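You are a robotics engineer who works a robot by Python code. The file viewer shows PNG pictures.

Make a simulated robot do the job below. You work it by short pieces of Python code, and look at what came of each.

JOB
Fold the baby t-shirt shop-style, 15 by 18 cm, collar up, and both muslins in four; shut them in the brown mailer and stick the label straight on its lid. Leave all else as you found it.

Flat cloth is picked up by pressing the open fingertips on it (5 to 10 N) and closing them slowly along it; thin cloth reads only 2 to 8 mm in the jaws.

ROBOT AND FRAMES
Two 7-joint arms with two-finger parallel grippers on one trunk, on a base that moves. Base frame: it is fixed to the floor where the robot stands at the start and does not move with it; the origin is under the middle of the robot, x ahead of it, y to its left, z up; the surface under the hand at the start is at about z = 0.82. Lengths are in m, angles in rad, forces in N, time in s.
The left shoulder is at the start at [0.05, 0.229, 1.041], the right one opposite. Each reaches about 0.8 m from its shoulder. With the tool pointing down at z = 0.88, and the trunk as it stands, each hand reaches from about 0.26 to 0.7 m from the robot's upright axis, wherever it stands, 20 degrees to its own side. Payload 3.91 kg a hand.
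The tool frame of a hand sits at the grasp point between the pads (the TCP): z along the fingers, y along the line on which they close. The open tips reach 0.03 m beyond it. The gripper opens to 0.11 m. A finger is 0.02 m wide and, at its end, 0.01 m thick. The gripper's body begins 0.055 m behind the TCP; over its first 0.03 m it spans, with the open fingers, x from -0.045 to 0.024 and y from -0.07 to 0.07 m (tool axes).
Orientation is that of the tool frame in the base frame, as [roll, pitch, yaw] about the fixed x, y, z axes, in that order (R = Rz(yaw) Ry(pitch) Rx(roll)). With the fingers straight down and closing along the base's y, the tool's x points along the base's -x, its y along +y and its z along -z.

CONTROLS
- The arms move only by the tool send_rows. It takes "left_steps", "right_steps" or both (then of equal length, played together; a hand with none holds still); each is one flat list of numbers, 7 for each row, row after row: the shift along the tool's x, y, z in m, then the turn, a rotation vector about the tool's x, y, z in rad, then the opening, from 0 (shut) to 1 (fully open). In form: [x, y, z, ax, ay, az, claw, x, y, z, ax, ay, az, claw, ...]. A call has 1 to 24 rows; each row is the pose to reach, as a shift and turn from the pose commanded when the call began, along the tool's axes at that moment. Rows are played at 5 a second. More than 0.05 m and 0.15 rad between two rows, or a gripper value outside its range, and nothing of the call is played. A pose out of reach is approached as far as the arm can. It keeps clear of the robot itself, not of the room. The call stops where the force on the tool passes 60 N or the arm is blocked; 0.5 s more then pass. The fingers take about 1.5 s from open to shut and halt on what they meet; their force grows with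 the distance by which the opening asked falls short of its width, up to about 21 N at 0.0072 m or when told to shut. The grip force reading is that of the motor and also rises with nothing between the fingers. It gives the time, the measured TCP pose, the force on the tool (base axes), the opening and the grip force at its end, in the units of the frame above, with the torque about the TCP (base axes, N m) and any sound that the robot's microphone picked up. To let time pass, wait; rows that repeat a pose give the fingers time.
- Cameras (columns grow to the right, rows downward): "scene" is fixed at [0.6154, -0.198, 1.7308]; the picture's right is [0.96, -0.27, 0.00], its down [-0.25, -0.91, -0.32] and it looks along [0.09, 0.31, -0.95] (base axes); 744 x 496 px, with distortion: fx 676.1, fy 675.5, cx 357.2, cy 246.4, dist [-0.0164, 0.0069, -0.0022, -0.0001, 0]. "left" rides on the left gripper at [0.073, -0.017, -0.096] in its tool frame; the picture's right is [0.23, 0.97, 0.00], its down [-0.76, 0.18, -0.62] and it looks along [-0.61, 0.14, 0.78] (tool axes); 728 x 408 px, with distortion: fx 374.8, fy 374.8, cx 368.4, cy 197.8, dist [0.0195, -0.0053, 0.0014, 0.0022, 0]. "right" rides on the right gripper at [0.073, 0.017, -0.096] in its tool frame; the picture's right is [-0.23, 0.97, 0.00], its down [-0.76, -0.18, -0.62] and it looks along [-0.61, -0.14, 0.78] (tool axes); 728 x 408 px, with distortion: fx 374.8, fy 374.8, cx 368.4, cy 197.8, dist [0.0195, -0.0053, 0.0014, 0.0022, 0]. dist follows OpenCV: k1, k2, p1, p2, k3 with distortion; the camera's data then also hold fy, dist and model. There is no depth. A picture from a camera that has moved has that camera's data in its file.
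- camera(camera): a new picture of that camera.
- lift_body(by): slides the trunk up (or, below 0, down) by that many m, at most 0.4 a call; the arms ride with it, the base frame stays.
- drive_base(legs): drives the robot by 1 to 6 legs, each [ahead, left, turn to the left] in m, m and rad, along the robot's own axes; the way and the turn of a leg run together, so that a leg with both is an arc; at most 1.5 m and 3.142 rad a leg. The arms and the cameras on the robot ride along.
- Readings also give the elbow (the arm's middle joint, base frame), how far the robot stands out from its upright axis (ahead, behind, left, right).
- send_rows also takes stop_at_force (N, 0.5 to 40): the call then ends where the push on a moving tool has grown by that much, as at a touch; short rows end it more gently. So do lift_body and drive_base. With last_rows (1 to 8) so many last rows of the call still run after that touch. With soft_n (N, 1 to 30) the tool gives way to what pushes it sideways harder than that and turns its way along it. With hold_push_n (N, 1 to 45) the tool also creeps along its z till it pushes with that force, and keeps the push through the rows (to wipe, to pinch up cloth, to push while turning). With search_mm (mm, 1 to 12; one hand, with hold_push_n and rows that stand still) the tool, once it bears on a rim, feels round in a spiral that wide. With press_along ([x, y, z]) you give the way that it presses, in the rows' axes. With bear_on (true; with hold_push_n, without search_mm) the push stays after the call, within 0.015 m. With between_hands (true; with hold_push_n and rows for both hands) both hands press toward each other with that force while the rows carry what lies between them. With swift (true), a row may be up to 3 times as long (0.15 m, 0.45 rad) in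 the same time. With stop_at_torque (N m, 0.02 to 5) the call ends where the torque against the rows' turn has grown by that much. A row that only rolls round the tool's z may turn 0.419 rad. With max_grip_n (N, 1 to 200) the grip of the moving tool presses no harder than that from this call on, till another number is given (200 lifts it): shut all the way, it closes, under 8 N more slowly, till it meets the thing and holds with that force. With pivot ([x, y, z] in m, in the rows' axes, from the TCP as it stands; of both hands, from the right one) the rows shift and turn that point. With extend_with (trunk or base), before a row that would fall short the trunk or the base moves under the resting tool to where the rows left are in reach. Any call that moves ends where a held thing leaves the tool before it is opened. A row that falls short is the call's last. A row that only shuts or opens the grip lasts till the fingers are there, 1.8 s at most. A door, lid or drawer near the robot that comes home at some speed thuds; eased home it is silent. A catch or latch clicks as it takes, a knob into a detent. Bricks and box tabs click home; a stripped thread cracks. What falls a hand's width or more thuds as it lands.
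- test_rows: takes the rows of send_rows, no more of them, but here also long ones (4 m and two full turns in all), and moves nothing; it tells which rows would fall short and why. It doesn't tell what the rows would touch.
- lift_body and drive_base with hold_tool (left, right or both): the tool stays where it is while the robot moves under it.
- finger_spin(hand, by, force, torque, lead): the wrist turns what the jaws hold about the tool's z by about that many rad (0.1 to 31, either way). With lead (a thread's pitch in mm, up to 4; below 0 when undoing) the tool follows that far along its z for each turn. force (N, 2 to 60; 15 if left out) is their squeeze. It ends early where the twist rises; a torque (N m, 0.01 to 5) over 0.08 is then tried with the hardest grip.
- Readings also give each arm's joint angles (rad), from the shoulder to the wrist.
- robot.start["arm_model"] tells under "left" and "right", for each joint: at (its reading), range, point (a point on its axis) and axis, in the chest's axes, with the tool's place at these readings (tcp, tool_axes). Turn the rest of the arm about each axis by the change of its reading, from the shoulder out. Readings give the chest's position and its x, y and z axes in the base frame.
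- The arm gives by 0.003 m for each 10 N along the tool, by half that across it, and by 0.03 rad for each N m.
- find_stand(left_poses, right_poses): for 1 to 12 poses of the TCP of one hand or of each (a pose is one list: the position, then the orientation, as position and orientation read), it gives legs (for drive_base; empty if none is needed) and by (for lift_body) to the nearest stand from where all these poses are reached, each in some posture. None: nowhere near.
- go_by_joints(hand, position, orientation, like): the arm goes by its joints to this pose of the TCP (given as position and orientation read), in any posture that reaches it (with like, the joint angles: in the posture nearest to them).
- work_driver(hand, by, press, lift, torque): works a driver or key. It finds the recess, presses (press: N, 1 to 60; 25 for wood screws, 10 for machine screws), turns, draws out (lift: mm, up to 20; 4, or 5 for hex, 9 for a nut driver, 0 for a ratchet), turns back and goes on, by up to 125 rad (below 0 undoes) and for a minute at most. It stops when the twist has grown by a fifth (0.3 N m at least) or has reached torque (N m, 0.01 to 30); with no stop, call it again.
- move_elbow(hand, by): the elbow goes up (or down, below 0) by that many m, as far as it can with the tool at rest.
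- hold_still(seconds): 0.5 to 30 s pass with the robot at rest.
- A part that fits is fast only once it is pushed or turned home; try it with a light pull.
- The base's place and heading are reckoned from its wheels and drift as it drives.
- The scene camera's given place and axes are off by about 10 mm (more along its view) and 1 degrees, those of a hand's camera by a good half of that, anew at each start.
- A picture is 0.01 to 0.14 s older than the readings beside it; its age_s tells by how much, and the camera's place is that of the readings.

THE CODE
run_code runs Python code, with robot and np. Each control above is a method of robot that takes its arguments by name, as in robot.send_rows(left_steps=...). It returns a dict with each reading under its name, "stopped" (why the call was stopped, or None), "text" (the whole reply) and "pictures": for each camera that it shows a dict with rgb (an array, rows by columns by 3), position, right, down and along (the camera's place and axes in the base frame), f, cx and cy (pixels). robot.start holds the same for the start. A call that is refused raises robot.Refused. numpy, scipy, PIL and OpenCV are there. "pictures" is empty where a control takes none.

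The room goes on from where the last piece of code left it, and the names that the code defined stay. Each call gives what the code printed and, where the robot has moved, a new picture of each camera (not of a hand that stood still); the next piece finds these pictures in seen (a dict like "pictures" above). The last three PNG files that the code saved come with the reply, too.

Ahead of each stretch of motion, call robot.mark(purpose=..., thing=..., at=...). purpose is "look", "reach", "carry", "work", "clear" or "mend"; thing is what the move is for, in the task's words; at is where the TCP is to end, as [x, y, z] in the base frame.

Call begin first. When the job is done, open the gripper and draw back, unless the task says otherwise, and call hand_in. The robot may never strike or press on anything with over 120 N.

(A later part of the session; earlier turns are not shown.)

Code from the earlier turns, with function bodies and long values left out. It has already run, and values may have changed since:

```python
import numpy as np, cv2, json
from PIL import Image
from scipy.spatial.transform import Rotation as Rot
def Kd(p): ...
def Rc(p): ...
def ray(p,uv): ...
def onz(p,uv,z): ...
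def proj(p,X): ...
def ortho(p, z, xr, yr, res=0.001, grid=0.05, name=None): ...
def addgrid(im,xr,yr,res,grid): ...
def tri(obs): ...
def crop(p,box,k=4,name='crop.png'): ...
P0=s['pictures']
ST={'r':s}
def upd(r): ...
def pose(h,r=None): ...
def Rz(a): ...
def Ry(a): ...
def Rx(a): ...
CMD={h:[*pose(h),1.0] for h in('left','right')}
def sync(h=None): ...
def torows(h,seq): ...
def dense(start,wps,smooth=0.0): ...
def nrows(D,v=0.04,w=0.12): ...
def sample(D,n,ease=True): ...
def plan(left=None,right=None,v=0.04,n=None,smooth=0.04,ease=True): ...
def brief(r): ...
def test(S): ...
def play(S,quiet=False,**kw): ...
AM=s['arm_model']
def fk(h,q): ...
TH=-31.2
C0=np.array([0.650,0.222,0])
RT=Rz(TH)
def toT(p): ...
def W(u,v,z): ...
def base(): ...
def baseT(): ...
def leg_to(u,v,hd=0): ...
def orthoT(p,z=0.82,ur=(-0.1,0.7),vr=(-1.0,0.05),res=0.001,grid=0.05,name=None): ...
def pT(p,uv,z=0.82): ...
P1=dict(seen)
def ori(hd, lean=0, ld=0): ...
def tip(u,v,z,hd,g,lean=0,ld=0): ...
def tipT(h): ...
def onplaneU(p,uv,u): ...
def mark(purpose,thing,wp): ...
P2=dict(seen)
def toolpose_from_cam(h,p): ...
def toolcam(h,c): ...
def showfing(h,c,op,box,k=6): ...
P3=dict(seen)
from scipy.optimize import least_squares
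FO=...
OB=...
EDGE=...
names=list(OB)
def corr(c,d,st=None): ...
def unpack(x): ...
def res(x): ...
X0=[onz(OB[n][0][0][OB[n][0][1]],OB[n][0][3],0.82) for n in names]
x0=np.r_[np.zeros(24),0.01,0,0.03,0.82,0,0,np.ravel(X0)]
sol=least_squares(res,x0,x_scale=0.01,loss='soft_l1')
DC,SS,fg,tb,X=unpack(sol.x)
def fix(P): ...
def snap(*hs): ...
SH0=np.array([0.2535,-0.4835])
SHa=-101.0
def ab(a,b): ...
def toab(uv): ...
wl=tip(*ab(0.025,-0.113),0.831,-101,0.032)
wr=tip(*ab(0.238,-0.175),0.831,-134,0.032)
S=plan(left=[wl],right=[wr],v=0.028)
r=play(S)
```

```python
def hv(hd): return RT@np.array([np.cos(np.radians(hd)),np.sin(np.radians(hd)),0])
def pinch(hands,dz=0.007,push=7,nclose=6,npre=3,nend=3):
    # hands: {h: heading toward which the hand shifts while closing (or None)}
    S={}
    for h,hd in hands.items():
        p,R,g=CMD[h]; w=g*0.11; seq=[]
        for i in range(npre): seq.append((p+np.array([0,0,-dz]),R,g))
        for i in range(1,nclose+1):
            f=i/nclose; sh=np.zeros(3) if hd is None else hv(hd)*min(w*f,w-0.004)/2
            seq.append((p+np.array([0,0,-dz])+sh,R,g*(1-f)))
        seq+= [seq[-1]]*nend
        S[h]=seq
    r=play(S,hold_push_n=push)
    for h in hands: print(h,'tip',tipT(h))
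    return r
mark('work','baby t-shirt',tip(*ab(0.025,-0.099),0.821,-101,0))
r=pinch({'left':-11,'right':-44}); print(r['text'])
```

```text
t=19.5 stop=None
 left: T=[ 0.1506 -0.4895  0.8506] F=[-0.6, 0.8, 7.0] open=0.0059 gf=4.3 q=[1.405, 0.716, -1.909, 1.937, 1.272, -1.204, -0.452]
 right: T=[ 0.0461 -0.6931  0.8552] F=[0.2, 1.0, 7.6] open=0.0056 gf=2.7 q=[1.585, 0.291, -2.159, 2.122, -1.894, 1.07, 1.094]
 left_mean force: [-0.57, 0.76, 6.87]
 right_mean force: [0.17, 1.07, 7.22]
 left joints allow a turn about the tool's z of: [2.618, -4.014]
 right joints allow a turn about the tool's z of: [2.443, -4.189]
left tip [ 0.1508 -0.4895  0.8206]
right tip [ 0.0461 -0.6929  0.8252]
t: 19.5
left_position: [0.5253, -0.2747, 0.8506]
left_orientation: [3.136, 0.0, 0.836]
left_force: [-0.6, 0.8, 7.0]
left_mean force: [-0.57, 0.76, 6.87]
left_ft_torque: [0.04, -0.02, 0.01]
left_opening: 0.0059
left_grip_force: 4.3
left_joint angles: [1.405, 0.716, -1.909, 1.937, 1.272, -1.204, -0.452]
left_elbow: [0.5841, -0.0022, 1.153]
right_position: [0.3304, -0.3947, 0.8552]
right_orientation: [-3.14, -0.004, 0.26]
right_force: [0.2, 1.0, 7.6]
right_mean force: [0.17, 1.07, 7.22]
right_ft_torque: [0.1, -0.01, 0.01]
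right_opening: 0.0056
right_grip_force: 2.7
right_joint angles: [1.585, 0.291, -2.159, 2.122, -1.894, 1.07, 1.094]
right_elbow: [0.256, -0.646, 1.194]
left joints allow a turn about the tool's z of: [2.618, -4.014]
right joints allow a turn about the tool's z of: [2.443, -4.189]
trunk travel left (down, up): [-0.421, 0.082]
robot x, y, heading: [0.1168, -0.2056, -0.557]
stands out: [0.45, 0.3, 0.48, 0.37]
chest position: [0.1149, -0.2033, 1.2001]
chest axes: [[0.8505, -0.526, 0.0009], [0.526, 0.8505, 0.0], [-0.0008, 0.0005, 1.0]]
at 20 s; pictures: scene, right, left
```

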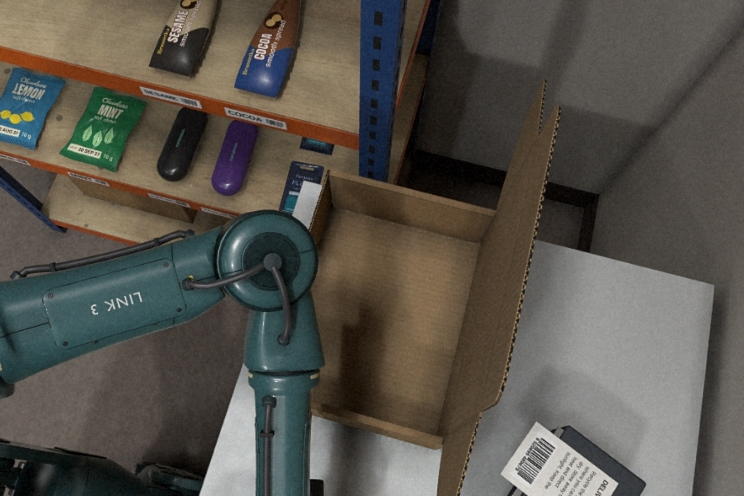

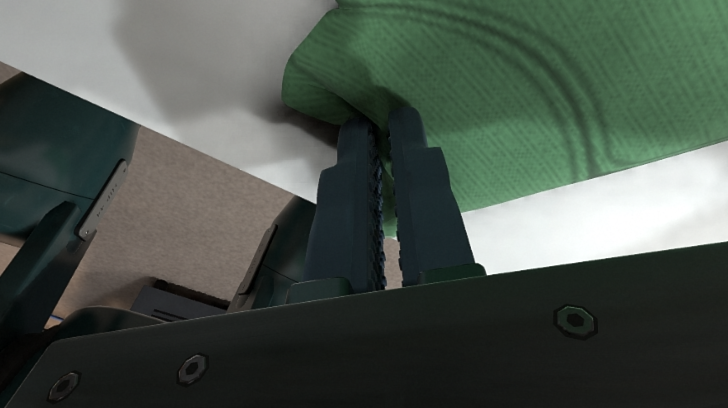

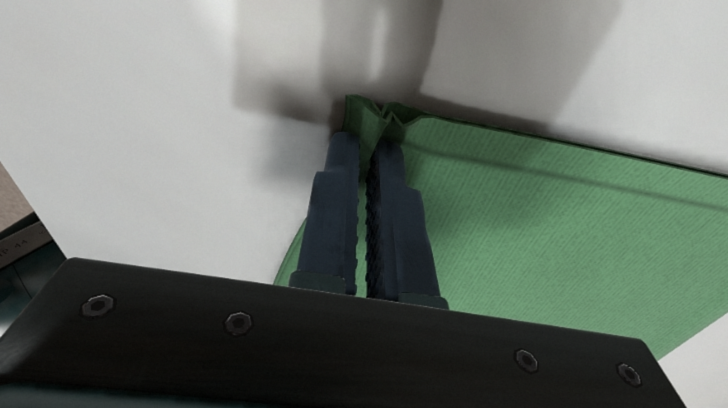

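```python
def chest():
    r=ST['r']; return np.array(r['chest position']), np.array(r['chest axes']).T
def ik(h,p,R,q0,ch=None,it=40):
    c,A=ch or chest(); pc=A.T@(p-c); Rr=A.T@R; q=np.array(q0,float); rng=np.array(AM[h]['range'])
    for _ in range(it):
        t,Rt,pts,ax=fk(h,q); e=np.r_[pc-t,0.3*Rot.from_matrix(Rr@Rt.T).as_rotvec()]
        if np.linalg.norm(e)<1e-4: break
        J=np.vstack([np.cross(ax,t-pts).T,0.3*ax.T]); dq=J.T@np.linalg.solve(J@J.T+1e-4*np.eye(6),e)
        q=np.clip(q+dq*min(1,0.3/np.abs(dq).max()),rng[:,0],rng[:,1])
    return q,np.linalg.norm(e),pts@A.T+c
def bodypts(h,p,R,pts):
    o=[]
    for t in np.linspace(0,1,8): o.append((pts[1]*(1-t)+pts[3]*t,0.06)); o.append((pts[3]*(1-t)+pts[5]*t,0.06-0.015*min(1,3*t)))
    o.append((pts[5],0.055))
    sg=-1 if h=='left' else 1
    for loc,rad in [((0,0,-0.13),0.048),((0,0,-0.1),0.045),((0.078,sg*0.017,-0.105),0.025),((-0.005,0.045,-0.07),0.028),((-0.005,-0.045,-0.07),0.028),((-0.03,0,-0.08),0.025)]: o.append((p+R@np.array(loc),rad))
    return o
LID=[(0.275,v,z) for v in np.arange(-0.40,0.06,0.01) for z in np.arange(0.92,1.2,0.01) if (z<1.125 and (z>0.92+max(0,-0.33-v)*0.9)) or (-0.32<v<-0.02)]
WALL=[(u,v,0.92) for u in np.arange(0.04,0.28,0.01) for v in(-0.32,-0.02)]+[(0.04,v,0.92) for v in np.arange(-0.32,-0.02,0.01)]
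PRN=[(u,v,z) for u in np.arange(0.37,0.5,0.01) for v in np.arange(-0.40,-0.25,0.01) for z in (0.86,0.9)]
OBS={'lid':np.array([W(*x) for x in LID]),'wall':np.array([W(*x) for x in WALL]),'printer':np.array([W(*x) for x in PRN])}
def check(S,ch=None,q0=None):
    for h,seq in S.items():
        q=(q0 or {}).get(h,ST['r'][h+'_joint angles']); best={k:(9,0) for k in OBS}; em=0; zt=9
        for i,(p,R,g) in enumerate(seq):
            q,e,pts=ik(h,p,R,q,ch); em=max(em,e); B=bodypts(h,p,R,pts)
            for k,O in OBS.items():
                d=min(np.linalg.norm(O-c,axis=1).min()-rad for c,rad in B)
                if d<best[k][0]: best[k]=(round(float(d),3),i)
            zt=min(zt,min(c[2]-rad for c,rad in B))
        print(h,'ikerr',round(em,4),best,'lowest body z',round(zt,3),'q',q.round(2),'elbow',toT(pts[3]))
def arc(p0,p1,H,hd0,hd1,lean1,ld,n,g=0,lean0=0,ph0=0.0):
    # tips from p0 to p1 (table u,v,z) over a rounded arch of height H
    seq=[]; p0=np.array(p0); p1=np.array(p1)
    for i in range(1,n+1):
        t=i/n; t=0.5*t+0.5*(3*t*t-2*t**3)
        f=0.55*(1-np.cos(np.pi*t))/2+0.45*t
        p=p0*(1-f)+p1*f; p[2]+=H*np.sin(np.pi*t)
        seq.append(tip(*p,hd0+(hd1-hd0)*t,g,lean0+(lean1-lean0)*t,ld))
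    return seq
print(toab(tipT('left')),toab(tipT('right')))
n=14
S={'left':arc(tipT('left'),[*ab(0.025,-0.056),0.838],0.022,-101,-101,25,169,n),
   'right':arc(tipT('right'),[*ab(0.245,0.005),0.842],0.066,-134,-68,25,169,n)}
for a_,b_ in zip(S['left'],S['right']):
    x=toT(a_[0]+0.03*a_[1][:,2]); y=toT(b_[0]+0.03*b_[1][:,2]); print(toab(x),x[2],toab(y),y[2])
check(S); test(S);
```

```text
[ 0.0255 -0.0997] [ 0.2451 -0.1636]
[ 0.0255 -0.0987] 0.8239 [ 0.2451 -0.16  ] 0.8345
[ 0.0255 -0.0971] 0.8283 [ 0.2452 -0.1538] 0.8464
[ 0.0255 -0.0948] 0.8335 [ 0.2451 -0.1449] 0.86
[ 0.0255 -0.0916] 0.839 [ 0.2451 -0.1325] 0.8738
[ 0.0254 -0.0876] 0.8442 [ 0.2451 -0.117 ] 0.8861
[ 0.0253 -0.0829] 0.8484 [ 0.2451 -0.0989] 0.8951
[ 0.0252 -0.0778] 0.8513 [ 0.245  -0.0793] 0.8996
[ 0.0251 -0.0727] 0.8525 [ 0.245  -0.0597] 0.899
[ 0.0251 -0.0681] 0.8519 [ 0.2451 -0.0417] 0.8936
[ 0.0251 -0.0641] 0.8499 [ 0.245  -0.0261] 0.8844
[ 0.0251 -0.0608] 0.847 [ 0.245  -0.0138] 0.873
[ 0.025  -0.0585] 0.8437 [ 0.245  -0.0047] 0.8613
[ 0.025 -0.057] 0.8406 [0.2451 0.0013] 0.8505
[ 0.025 -0.056] 0.838 [0.245 0.005] 0.842
left ikerr 0.0 {'lid': (0.019, 13), 'wall': (0.074, 0), 'printer': (0.116, 13)} lowest body z 0.882 q [ 1.39  0.43 -1.83  1.31  1.78 -1.55 -0.89] elbow [ 0.1003 -0.3033  1.1444]
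right ikerr 0.0 {'lid': (0.226, 8), 'wall': (0.305, 2), 'printer': (0.267, 13)} lowest body z 0.888 q [ 1.44  0.29 -1.9   1.16 -1.15  1.42 -1.19] elbow [ 0.109  -0.9429  1.1544]
every row is in reach
at 20 s; pictures: scene
```

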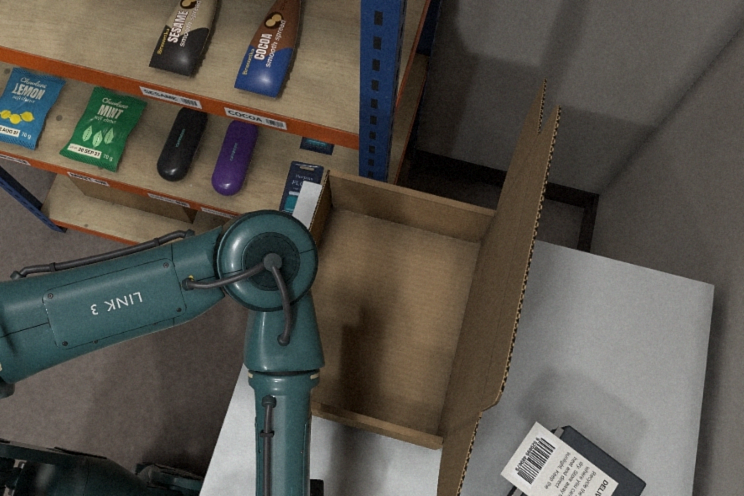

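```python
S['left']=arc(tipT('left'),[*ab(0.025,-0.056),0.838],0.022,-101,-101,20,169,n)
mark('work','baby t-shirt',S['right'][-1]); r=play(S); print(toT(r['left_elbow']),toab(tipT('left')),tipT('left'),toab(tipT('right')),tipT('right'))
```

```text
t=22.8 stop=None
 left: T=[ 0.2042 -0.4993  0.8633] F=[-0.2, -0.6, -0.1] open=0.0053 gf=2.4 q=[1.393, 0.482, -1.817, 1.415, 1.705, -1.478, -0.838]
 right: T=[ 0.2247 -0.7283  0.8669] F=[0.1, 0.7, 0.2] open=0.0034 gf=20.7 q=[1.421, 0.295, -1.876, 1.157, -1.183, 1.424, -1.178]
 left joints allow a turn about the tool's z of: [2.094, -3.84]
 right joints allow a turn about the tool's z of: [4.363, -1.745]
[ 0.0952 -0.2885  1.1452] [ 0.025  -0.0557] [ 0.1941 -0.4974  0.8351] [0.2458 0.0059] [ 0.2124 -0.7259  0.8397]
at 23 s; pictures: scene, right, left
```

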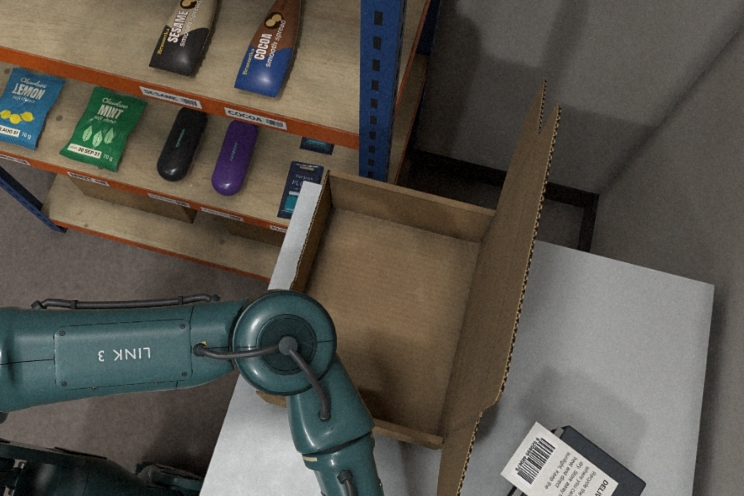

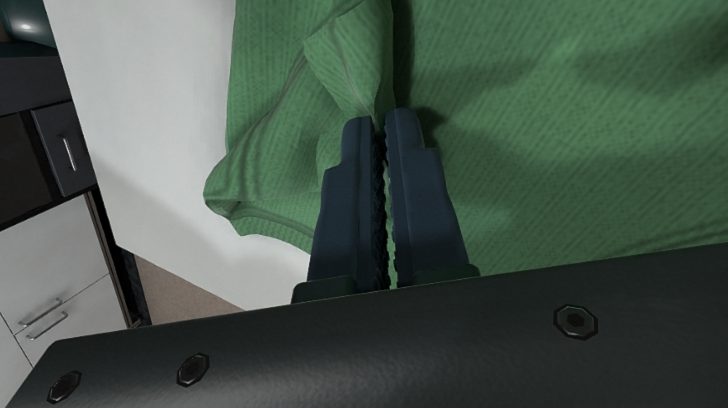

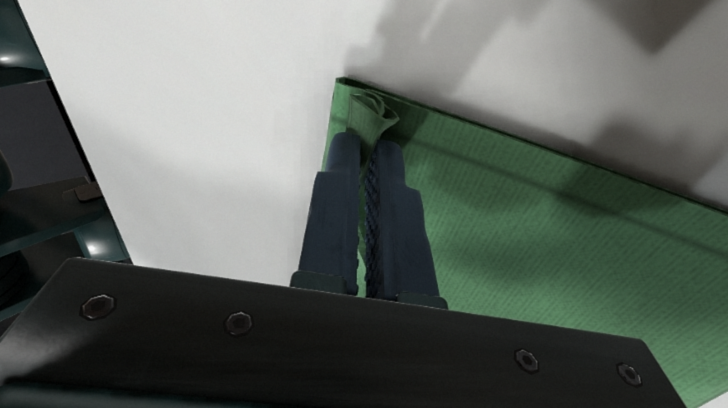

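```python
def orthoS(p,z=0.826,ar=(-0.05,0.42),br=(-0.16,0.24),res=0.0005,grid=0.025,name=None):
    bs=np.arange(br[1],br[0],-res); As=np.arange(ar[0],ar[1],res); BB,AA=np.meshgrid(bs,As,indexing='ij')
    t=np.radians(SHa); uvp=SH0+AA.reshape(-1,1)*np.array([np.cos(t),np.sin(t)])+BB.reshape(-1,1)*np.array([-np.sin(t),np.cos(t)])
    X=np.c_[uvp,np.full(AA.size,z)]@RT.T+C0; uv=proj(p,X).astype(np.float32)
    im=cv2.remap(p['rgb'],uv[:,0].reshape(AA.shape),uv[:,1].reshape(AA.shape),cv2.INTER_CUBIC)
    im=addgrid((255*(im/255.)**0.75).astype(np.uint8),br,(-ar[1],-ar[0]),res,grid)
    if name: Image.fromarray(im).save(name)
    return im
def gam(p,g=0.6): return (255*(p['rgb']/255.)**g).astype(np.uint8)
Q=fix(seen); orthoS(Q['left'],name='a.png'); orthoS(Q['right'],name='b.png')
crop(np.hstack([gam(Q['left'])[50:230,290:470],gam(Q['right'])[0:180,270:450]]),(0,0,360,180),4,'c.png')
print(toab(pT(Q['left'],[(336,78),(322,170)],0.826)),toab(pT(Q['right'],[(236,0),(226,150),(204,195)],0.826)))
```

```text
[[ 0.0003 -0.0742]
 [ 0.0444 -0.0728]] [[ 0.2312 -0.0734]
 [ 0.3024 -0.0693]
 [ 0.3405 -0.0801]]
at 23 s; pictures: a.png, b.png, c.png
```

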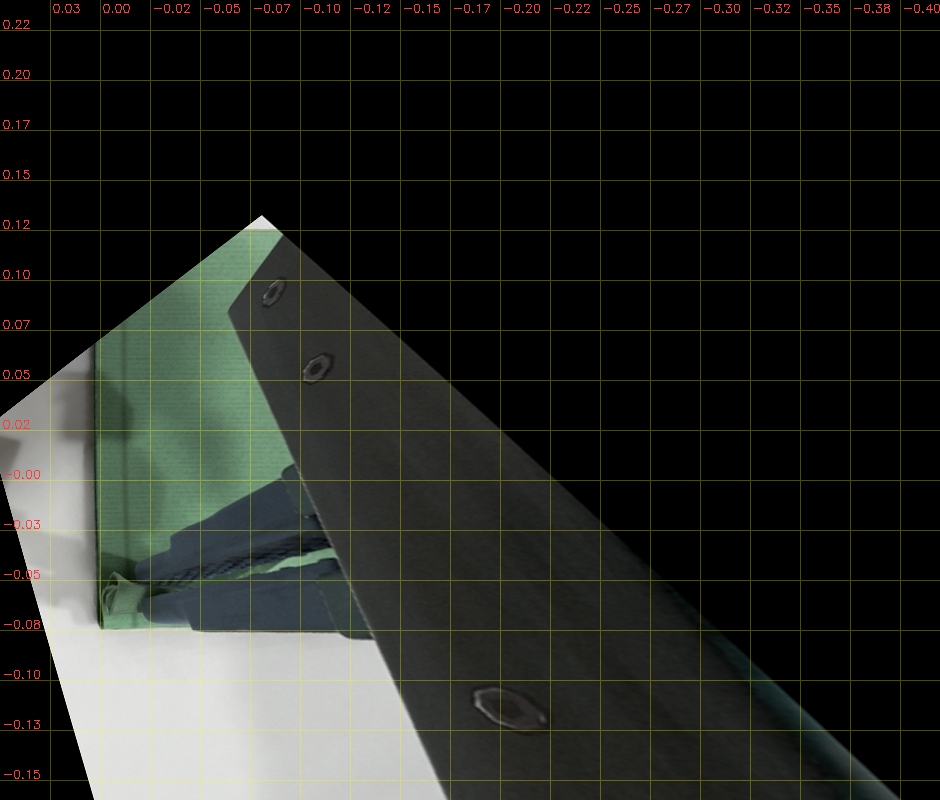

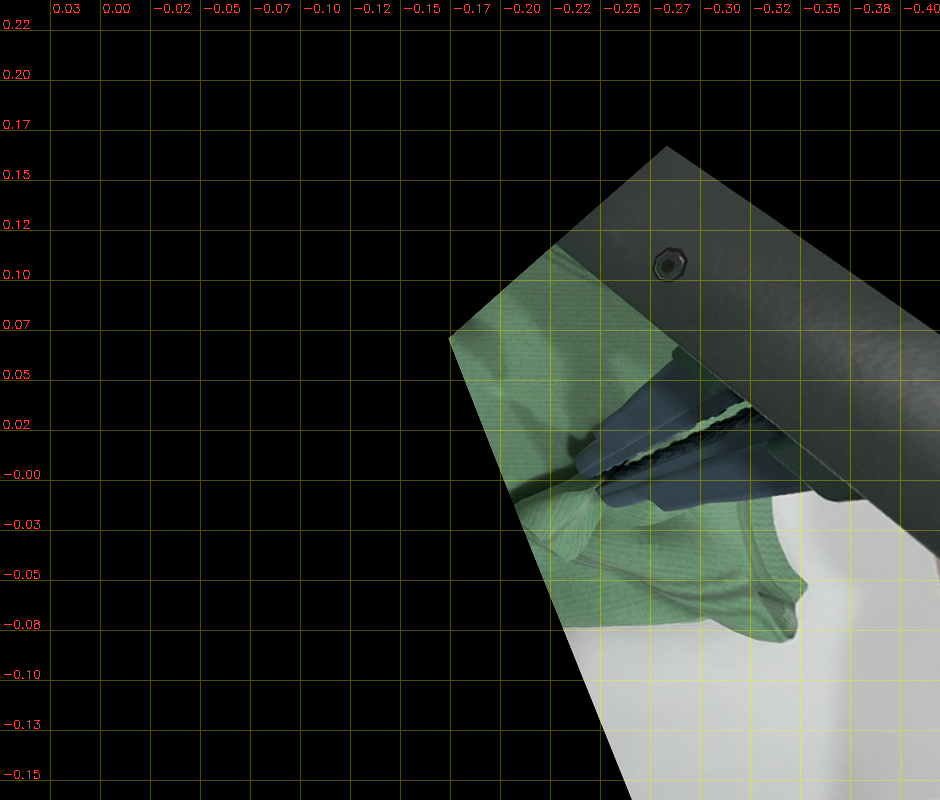

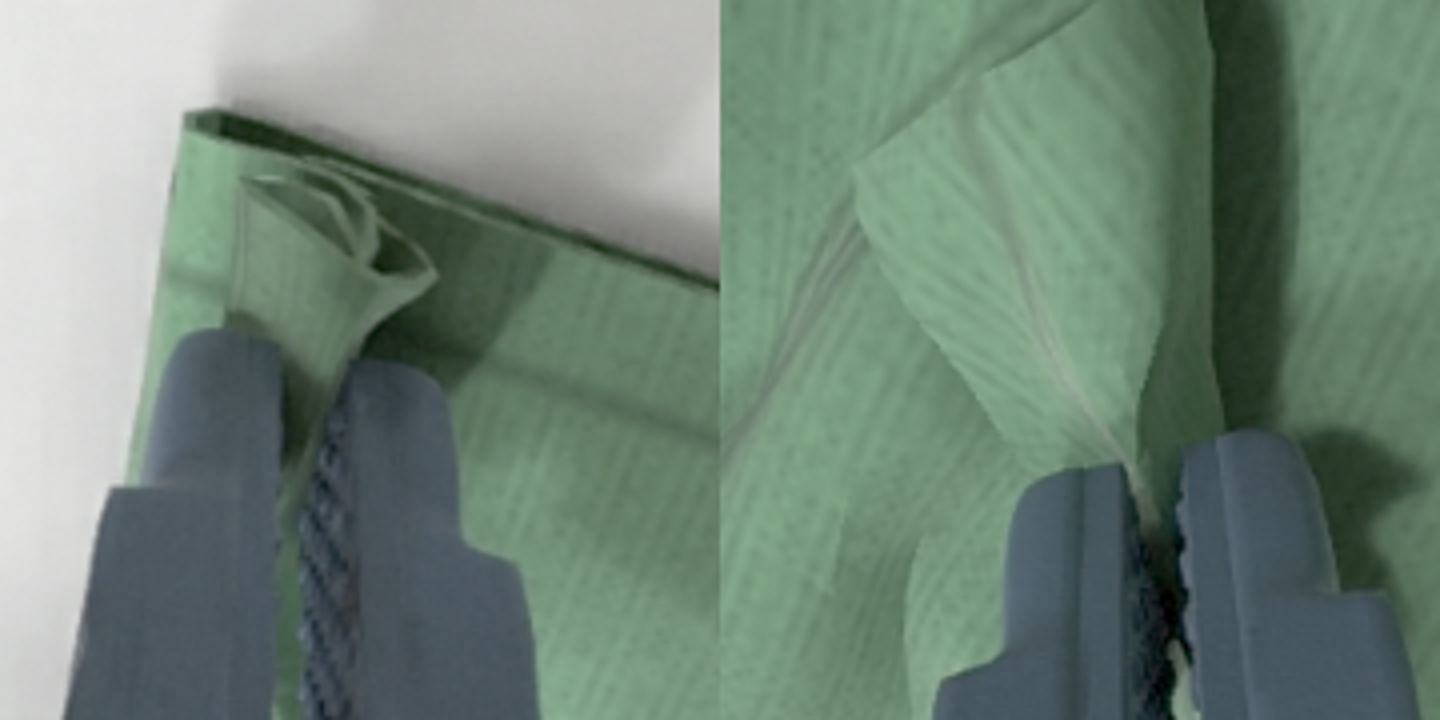

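```python
def still(h,gs,d=None):
    p,R,g=CMD[h]; n=len(gs); d=np.zeros(3) if d is None else RT@np.array(d,float)
    return [(p+d*(i+1)/n,R,x/0.11) for i,x in enumerate(gs)]
S={'left':still('left',[0.014,0.024,0.034,0.034],[0,0,0.003]),'right':still('right',[0.014,0.024,0.034,0.034],[0,0,0.001])}
mark('clear','baby t-shirt',S['right'][-1]); r=play(S)
```

```text
t=33.7 stop=None
 left: T=[ 0.2045 -0.4991  0.8662] F=[0.1, -0.2, -0.3] open=0.0341 gf=0.0 q=[1.396, 0.483, -1.812, 1.412, 1.714, -1.489, -0.843]
 right: T=[ 0.2247 -0.7285  0.8677] F=[0.0, 0.3, 0.2] open=0.0335 gf=0.0 q=[1.422, 0.297, -1.876, 1.159, -1.182, 1.426, -1.176]
 left joints allow a turn about the tool's z of: [2.094, -3.84]
 right joints allow a turn about the tool's z of: [4.363, -1.745]
at 34 s; pictures: scene, right, left
```

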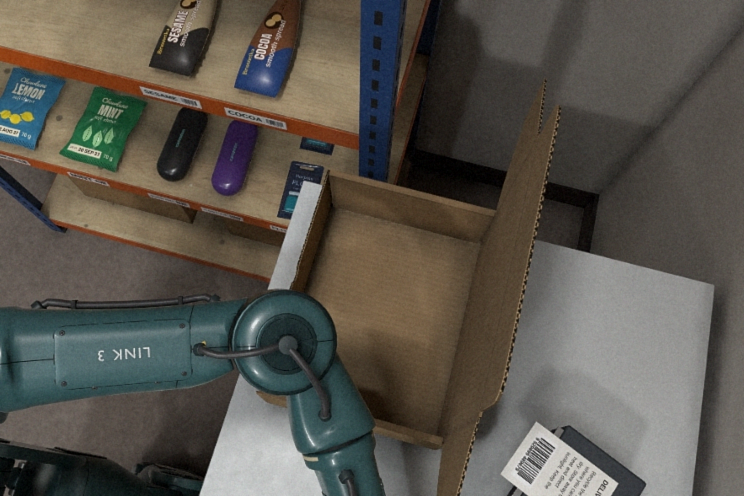

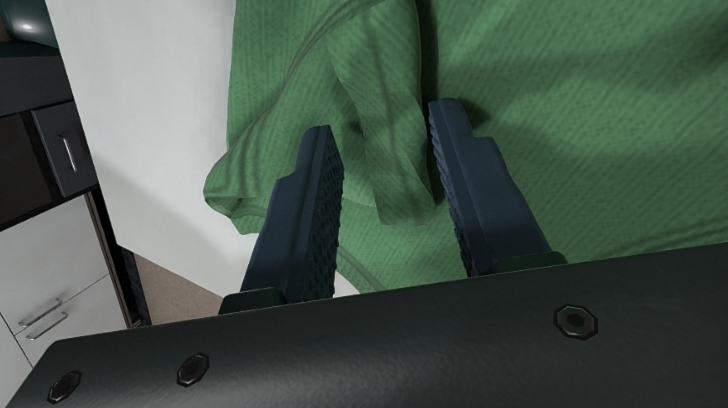

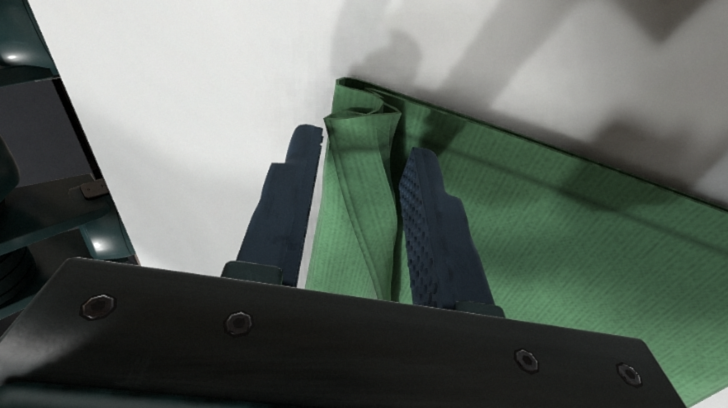

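```python
nr=np.array([np.cos(np.radians(22)),np.sin(np.radians(22))]); pr=tipT('right')[:2]+np.array([0,0.006])
wl=[tip(*ab(0.025,-0.061),0.830,-101,0.034,8,169),tip(*ab(0.025,-0.02),0.829,-101,0.034),tip(*ab(0.025,0.002),0.832,-101,0.034),tip(*ab(0.025,0.03),0.87,-101,0.034)]
wr=[tip(*(pr-0.004*nr),0.832,-68,0.034,8,169),tip(*(pr+0.035*nr),0.831,-68,0.034),tip(*(pr+0.058*nr),0.833,-68,0.034),tip(*(pr+0.08*nr),0.88,-68,0.034)]
def via(h,wps,ns):
    # fixed number of rows per leg
    seq=[]; a=tuple(CMD[h])
    for b,n in zip(wps,ns):
        rv=Rot.from_matrix(a[1].T@b[1]).as_rotvec()
        for i in range(1,n+1):
            t=i/n; seq.append((np.array(a[0])*(1-t)+np.array(b[0])*t,a[1]@Rot.from_rotvec(rv*t).as_matrix(),a[2]*(1-t)+b[2]*t))
        a=b
    return seq
S={'left':via('left',wl,[3,4,2,3]),'right':via('right',wr,[3,4,2,3])}
check(S); mark('work','baby t-shirt',wr[-1]); r=play(S)
```

```text
left ikerr 0.0 {'lid': (0.008, 10), 'wall': (0.085, 2), 'printer': (0.116, 9)} lowest body z 0.893 q [ 1.48  0.49 -1.78  1.43  1.52 -1.31 -0.79] elbow [ 0.0979 -0.2865  1.1693]
right ikerr 0.0 {'lid': (0.186, 11), 'wall': (0.278, 8), 'printer': (0.232, 9)} lowest body z 0.892 q [ 1.58  0.21 -1.92  1.25 -1.45  1.24 -0.95] elbow [ 0.1179 -0.9202  1.195 ]
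t=37.2 stop=None
 left: T=[ 0.2795 -0.5141  0.8968] F=[-0.1, -0.2, -0.2] open=0.0341 gf=0.1 q=[1.471, 0.478, -1.789, 1.412, 1.531, -1.302, -0.81]
 right: T=[ 0.2863 -0.6908  0.9062] F=[0.0, -0.1, 0.1] open=0.0335 gf=0.0 q=[1.573, 0.206, -1.936, 1.241, -1.443, 1.234, -0.948]
 left joints allow a turn about the tool's z of: [2.094, -3.84]
 right joints allow a turn about the tool's z of: [4.014, -1.92]
at 37 s; pictures: scene, right, left
```

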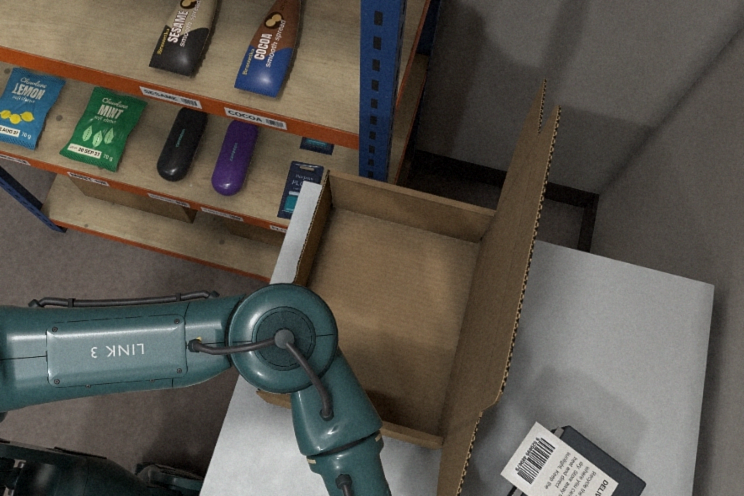

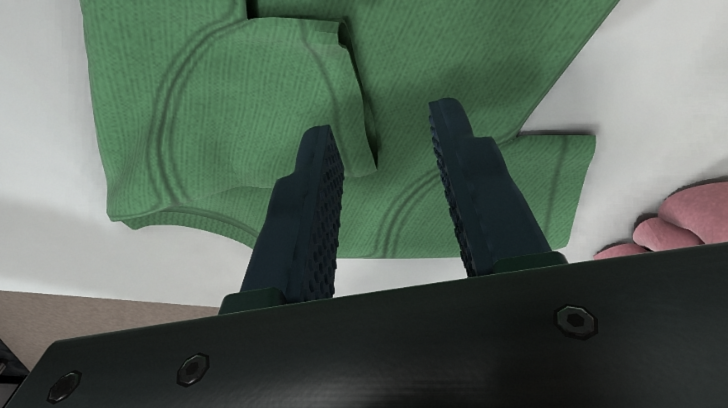

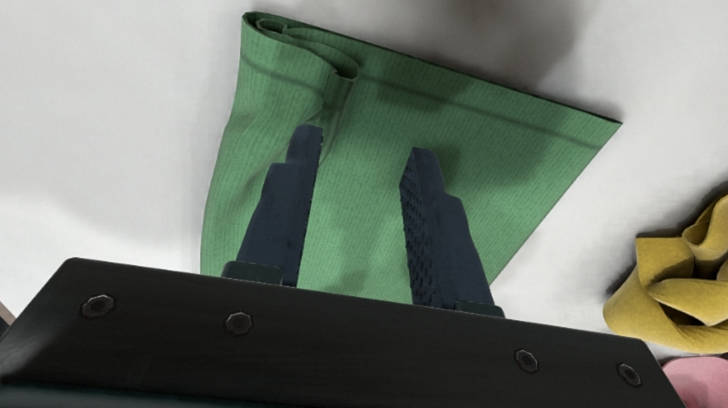

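```python
Q=fix(seen); orthoS(Q['left'],name='a.png'); orthoS(Q['right'],name='b.png')
crop(gam(Q['left']),(190,0,430,200),5,'c.png')
print(toab(pT(Q['left'],[(243,15),(232,110),(202,230),(358,70),(622,123),(495,280)],0.824)))
print(toab(pT(Q['right'],[(81,0),(95,130),(108,218),(596,135),(567,246),(519,133),(377,172),(338,23)],0.824)))
```

```text
[[-0.006  -0.0263]
 [ 0.0395 -0.0306]
 [ 0.128  -0.0486]
 [ 0.0056  0.0258]
 [ 0.0018  0.1596]
 [ 0.1299  0.1518]]
[[ 0.2066 -0.0576]
 [ 0.2713 -0.0586]
 [ 0.3357 -0.0573]
 [ 0.1877  0.1861]
 [ 0.2604  0.224 ]
 [ 0.1996  0.1488]
 [ 0.247   0.0884]
 [ 0.1795  0.046 ]]
at 37 s; pictures: a.png, b.png, c.png
```

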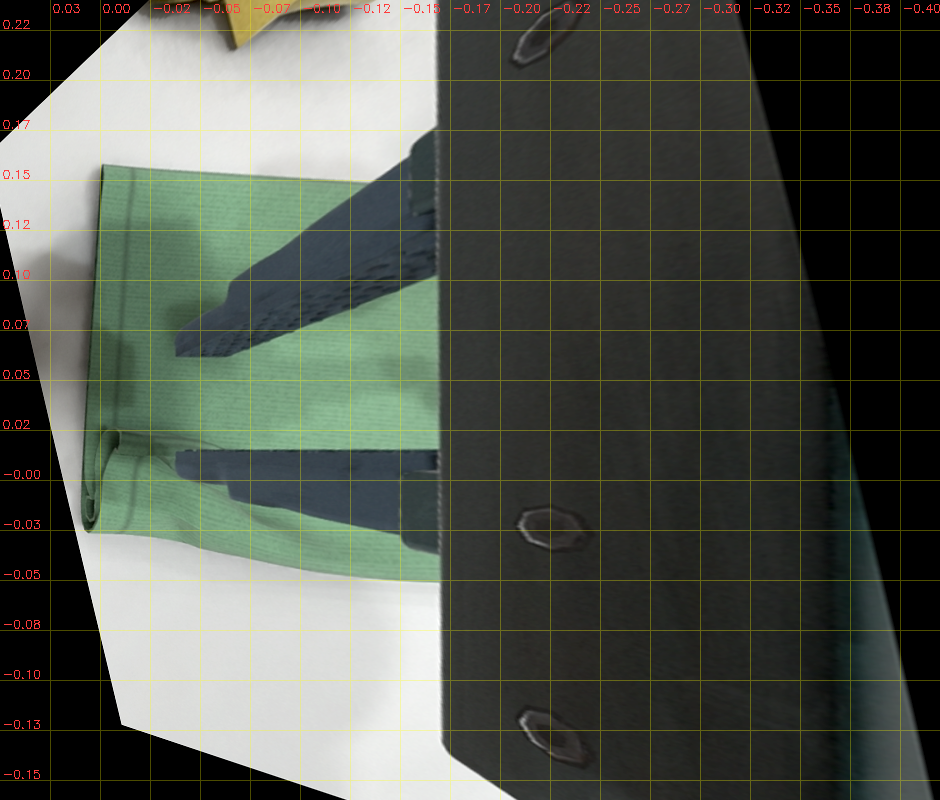

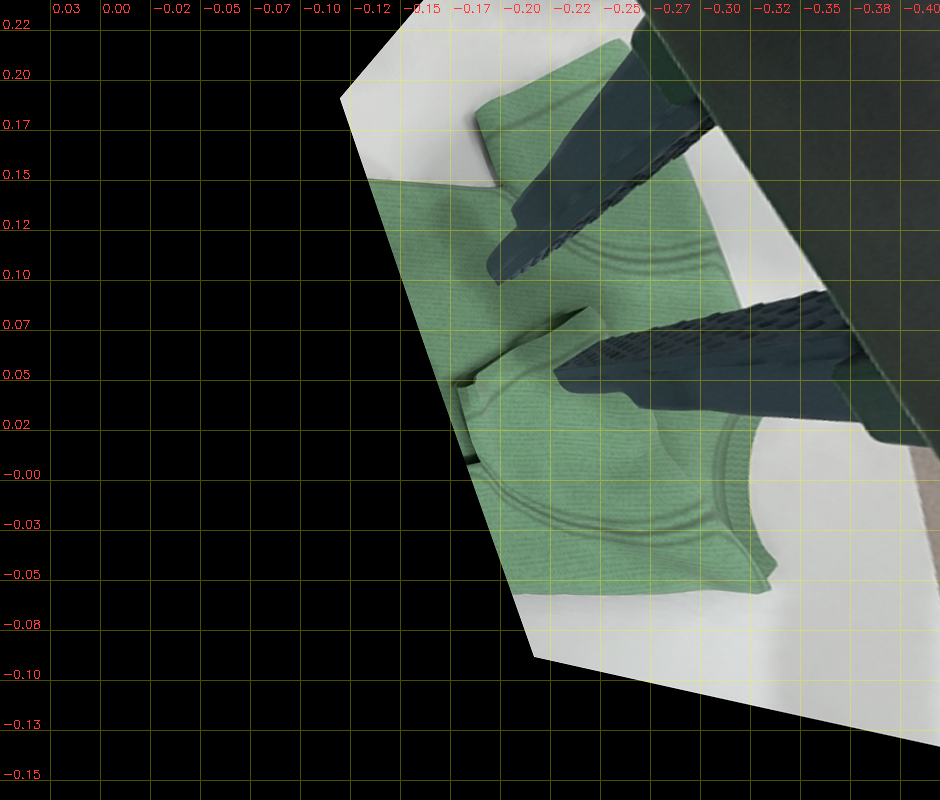

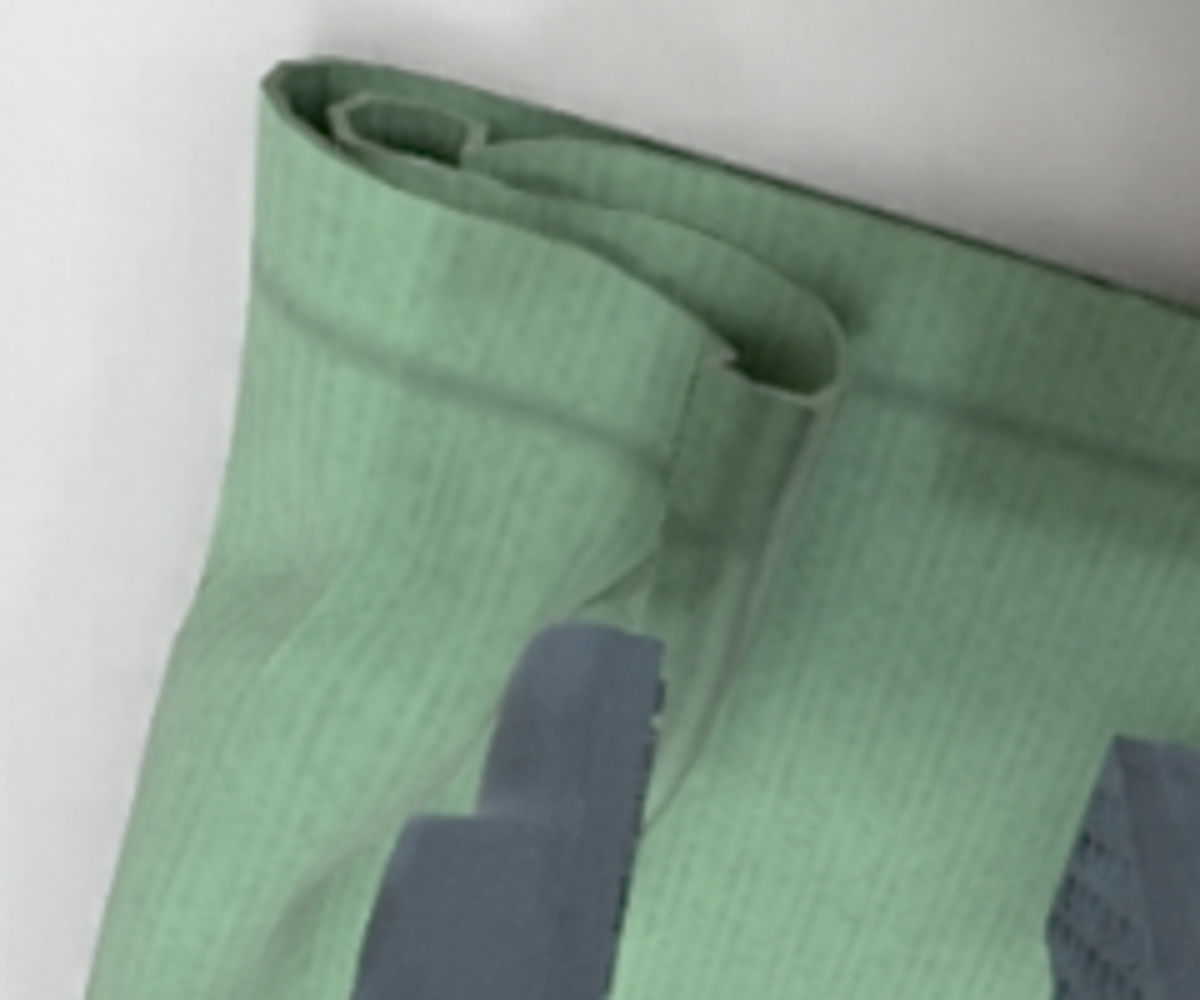

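```python
def onplaneV(p,uv,v):
    r=ray(p,uv)@RT; o=toT(p['position']); t=(v-o[1])/r[:,1]; return o+r*t[:,None]
c=corr(P2['left'],DC['left'])
for v in(-0.70,-0.75,-0.80): print(v,(onplaneV(c,[(60,262),(112,245),(160,212),(192,182),(245,160)],v)-[-0.355,0,0])[:,[0,2]].round(3).tolist())
Q4=Q
orthoT(Q['left'],z=0.84,ur=(0.3,0.7),vr=(-0.95,-0.4),res=0.0007,name='a.png');
orthoT(corr(P3['left'],DC['left']),z=0.84,ur=(0.3,0.7),vr=(-0.95,-0.4),res=0.0007,name='b.png');
```

```text
-0.7 [[0.091, 0.836], [0.128, 0.811], [0.155, 0.757], [0.17, 0.697], [0.224, 0.642]]
-0.75 [[0.042, 0.793], [0.086, 0.765], [0.117, 0.702], [0.135, 0.632], [0.198, 0.567]]
-0.8 [[-0.006, 0.751], [0.044, 0.718], [0.079, 0.647], [0.1, 0.567], [0.172, 0.493]]
at 37 s; pictures: a.png, b.png
```

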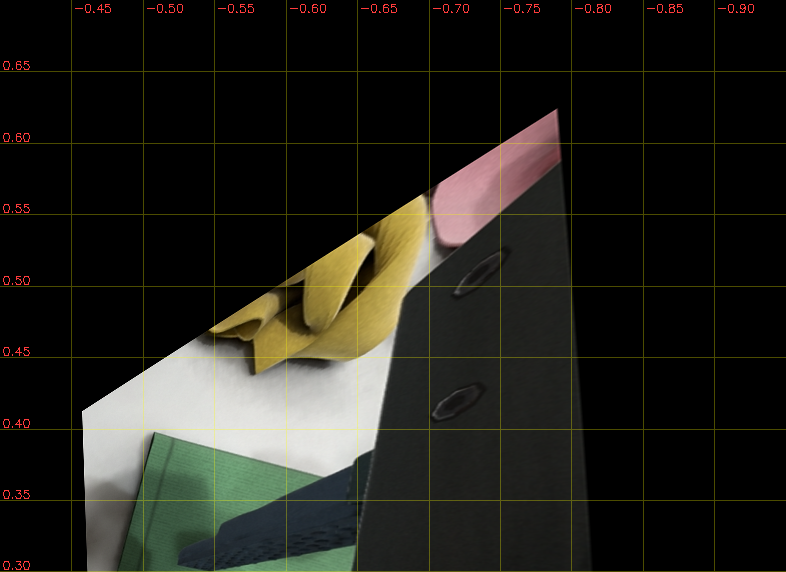

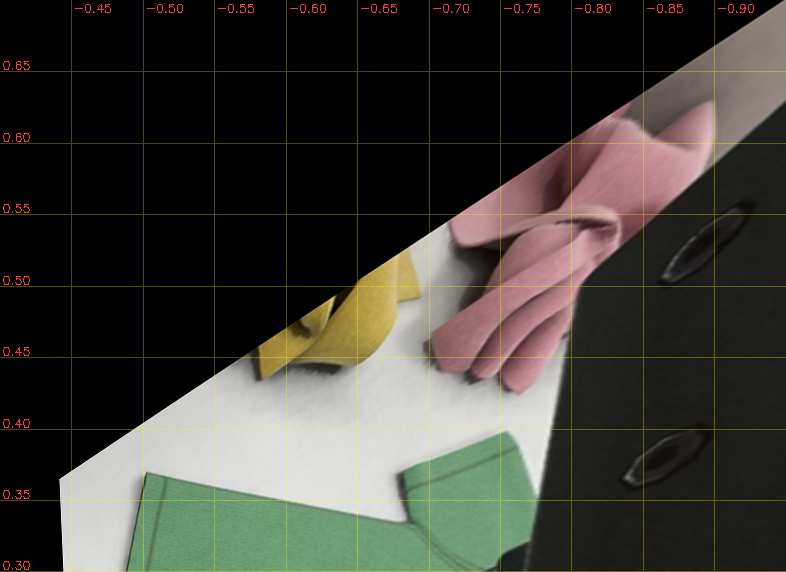

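```python
def chest_at(u,v,z=None,hd=0):
    c,A=chest(); p=W(u,v,z or c[2]); return p,Rz(TH+hd)
def shifted(S,d): return {h:[(p+RT@np.array(d,float),R,g) for p,R,g in q] for h,q in S.items()}
print(baseT())
hemF=np.array([0.025,0.157]); 
gl=ab(0.027,0.157-0.003-0.012); print(gl)
cc=np.array([0.224,0.2045]); nn=np.array([0.46,-0.888]); gr=ab(*(cc+nn*(0.003+0.012))); print(gr)
for du,dv in[(0.055,-0.05),(0.05,-0.07),(0.045,-0.09)]:
    b=baseT(); ch=chest_at(b[0]+du,b[1]+dv); print('---',du,dv)
    here=shifted({h:[tuple(CMD[h])] for h in CMD},[du,dv,0]); check(here,ch)
    S={h:sample(dense(here[h][0],[w]),6) for h,w in(('left',tip(*gl,0.831,-104,0.024)),('right',tip(*gr,0.833,-74,0.024)))}
    check(S,ch)
```

```text
[-0.2346 -0.642  -0.7137]
[ 0.3877 -0.5371]
[ 0.3971 -0.7466]
--- 0.055 -0.05
left ikerr 0.0 {'lid': (0.014, 0), 'wall': (0.17, 0), 'printer': (0.115, 0)} lowest body z 0.942 q [ 1.48  0.48 -1.79  1.43  1.52 -1.3  -0.8 ] elbow [ 0.1528 -0.3371  1.1709]
right ikerr 0.0001 {'lid': (0.242, 0), 'wall': (0.334, 0), 'printer': (0.264, 0)} lowest body z 0.952 q [ 1.58  0.22 -1.94  1.27 -1.45  1.23 -0.93] elbow [ 0.1768 -0.9717  1.1983]
left ikerr 0.0 {'lid': (-0.002, 5), 'wall': (0.162, 3), 'printer': (0.062, 5)} lowest body z 0.903 q [ 1.39  0.38 -1.78  1.08  1.55 -1.25 -1.1 ] elbow [ 0.16   -0.3652  1.1459]
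right ikerr 0.0001 {'lid': (0.244, 0), 'wall': (0.335, 0), 'printer': (0.251, 5)} lowest body z 0.905 q [ 1.44  0.07 -1.93  0.83 -1.42  1.21 -1.1 ] elbow [ 0.1774 -0.925   1.1548]
--- 0.05 -0.07
left ikerr 0.0 {'lid': (0.03, 0), 'wall': (0.185, 0), 'printer': (0.129, 0)} lowest body z 0.942 q [ 1.48  0.48 -1.79  1.43  1.52 -1.3  -0.8 ] elbow [ 0.1478 -0.3571  1.1709]
right ikerr 0.0001 {'lid': (0.26, 0), 'wall': (0.352, 0), 'printer': (0.283, 0)} lowest body z 0.952 q [ 1.58  0.22 -1.94  1.27 -1.45  1.23 -0.93] elbow [ 0.1718 -0.9917  1.1983]
left ikerr 0.0001 {'lid': (0.006, 5), 'wall': (0.163, 5), 'printer': (0.062, 5)} lowest body z 0.903 q [ 1.39  0.41 -1.78  1.06  1.56 -1.25 -1.15] elbow [ 0.152  -0.3765  1.1463]
right ikerr 0.0001 {'lid': (0.26, 0), 'wall': (0.346, 5), 'printer': (0.251, 5)} lowest body z 0.905 q [ 1.42 -0.01 -1.92  0.72 -1.4   1.23 -1.13] elbow [ 0.1708 -0.9197  1.1493]
--- 0.045 -0.09
left ikerr 0.0 {'lid': (0.048, 0), 'wall': (0.197, 0), 'printer': (0.145, 0)} lowest body z 0.942 q [ 1.48  0.48 -1.79  1.43  1.52 -1.3  -0.8 ] elbow [ 0.1428 -0.3771  1.1709]
right ikerr 0.0001 {'lid': (0.279, 0), 'wall': (0.371, 0), 'printer': (0.302, 0)} lowest body z 0.952 q [ 1.58  0.22 -1.94  1.27 -1.45  1.23 -0.93] elbow [ 0.1668 -1.0117  1.1983]
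left ikerr 0.0 {'lid': (0.014, 5), 'wall': (0.163, 5), 'printer': (0.062, 5)} lowest body z 0.903 q [ 1.39  0.44 -1.78  1.04  1.57 -1.25 -1.2 ] elbow [ 0.1441 -0.3889  1.1464]
right ikerr 0.0001 {'lid': (0.267, 4), 'wall': (0.346, 5), 'printer': (0.251, 5)} lowest body z 0.905 q [ 1.4  -0.1  -1.91  0.57 -1.39  1.26 -1.18] elbow [ 0.1611 -0.9101  1.1427]
at 37 s; pictures: none, as the robot has not moved
```

```python
mark('reach','baby t-shirt',tip(*gl,0.831,-104,0.024))
r=upd(robot.move_elbow(hand='left',by=0.07)); brief(r); print(toT(r['left_elbow']))
r=upd(robot.drive_base(legs=[[0.055,-0.055,0]])); sync(); brief(r); print(baseT(),toT(r['left_elbow']))
```

```text
t=38.4 stop=None
 left: T=[ 0.2797 -0.5139  0.8966] F=[0.0, -0.1, -0.3] open=0.0341 gf=0.0 q=[1.751, 0.354, -2.25, 1.41, 1.887, -1.012, -0.852]
 right: T=[ 0.2863 -0.6909  0.9065] F=[-0.2, -0.1, 0.1] open=0.0335 gf=0.0 q=[1.58, 0.204, -1.944, 1.241, -1.436, 1.229, -0.949]
[ 0.1099 -0.3225  1.2419]
t=42.4 stop=stopped in leg 1: the robot was blocked (the scanner: something stands in the base's way); the commanded pose is now the measured one
 left: T=[ 0.3221 -0.5575  0.8969] F=[0.0, -0.2, -0.3] open=0.0341 gf=0.0 q=[1.751, 0.356, -2.248, 1.41, 1.885, -1.014, -0.852]
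 right: T=[ 0.329  -0.7343  0.9068] F=[-0.2, 0.0, 0.2] open=0.0335 gf=0.0 q=[1.58, 0.204, -1.944, 1.241, -1.436, 1.229, -0.949]
 stops so far: 1
 stopped in leg 1: the robot was blocked (the scanner: something stands in the base's way); the commanded pose is now the measured one
[-0.1955 -0.6856 -0.6565] [ 0.1519 -0.3651  1.2421]
at 42 s; pictures: scene, right, left
```

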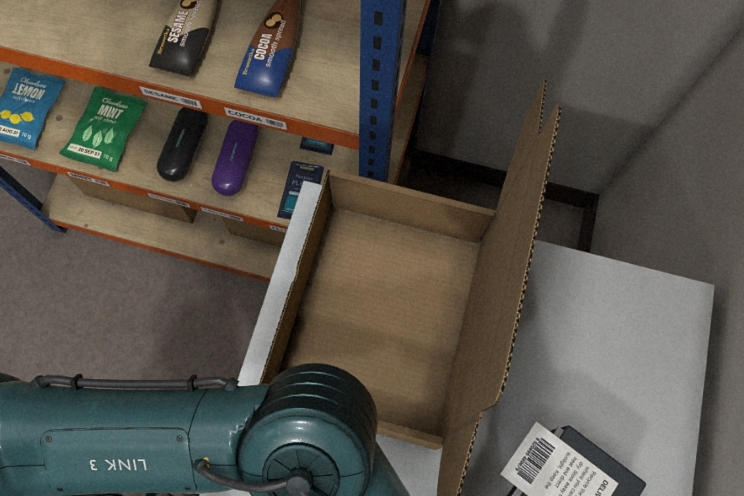

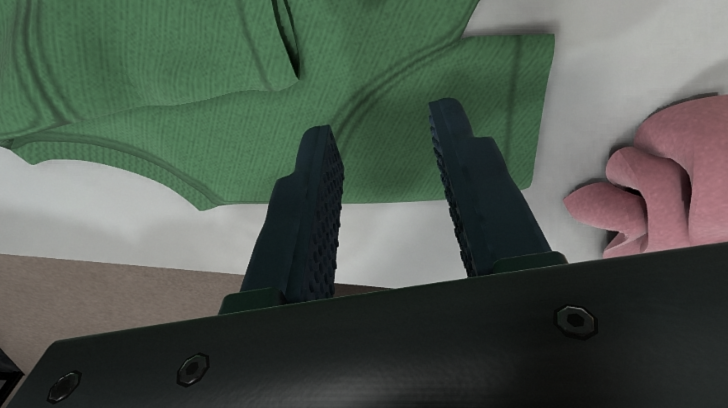

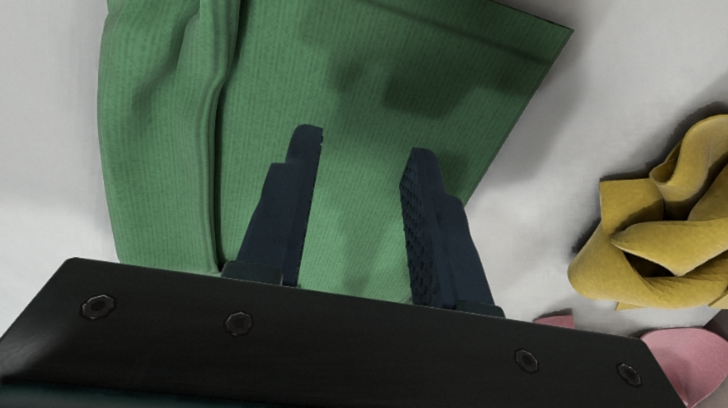

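```python
Q=fix(seen); Q5=Q
print(toab(pT(Q['left'],[(573,29),(465,205),(110,0),(98,90),(117,260),(245,0),(222,260)],0.823)))
print(toab(pT(Q['right'],[(555,35),(530,188),(463,37),(203,210),(32,164),(299,78)],0.823)))
S=plan(left=[tip(*ab(0.027,0.125),0.86,-104,0.024),tip(*gl,0.831,-104,0.024)],right=[tip(*ab(0.228,0.18),0.865,-74,0.024),tip(*gr,0.833,-74,0.024)],n=6,smooth=0.02)
check(S); test(S);
```

```text
[[ 0.002   0.1617]
 [ 0.1049  0.1553]
 [ 0.0358 -0.0302]
 [ 0.0788 -0.0433]
 [ 0.206  -0.0561]
 [ 0.0227  0.0241]
 [ 0.1895  0.0134]]
[[ 0.188   0.1867]
 [ 0.2632  0.2254]
 [ 0.2018  0.1494]
 [ 0.345   0.0476]
 [ 0.3419 -0.0448]
 [ 0.2438  0.0852]]
left ikerr 0.0 {'lid': (0.013, 4), 'wall': (0.158, 1), 'printer': (0.062, 5)} lowest body z 0.903 q [ 1.57  0.26 -2.19  0.98  1.95 -1.06 -1.18] elbow [ 0.1624 -0.3946  1.1902]
right ikerr 0.0 {'lid': (0.237, 0), 'wall': (0.328, 0), 'printer': (0.251, 5)} lowest body z 0.905 q [ 1.42  0.02 -1.92  0.69 -1.39  1.23 -1.19] elbow [ 0.1599 -0.9046  1.1492]
every row is in reach
at 42 s; pictures: scene
```

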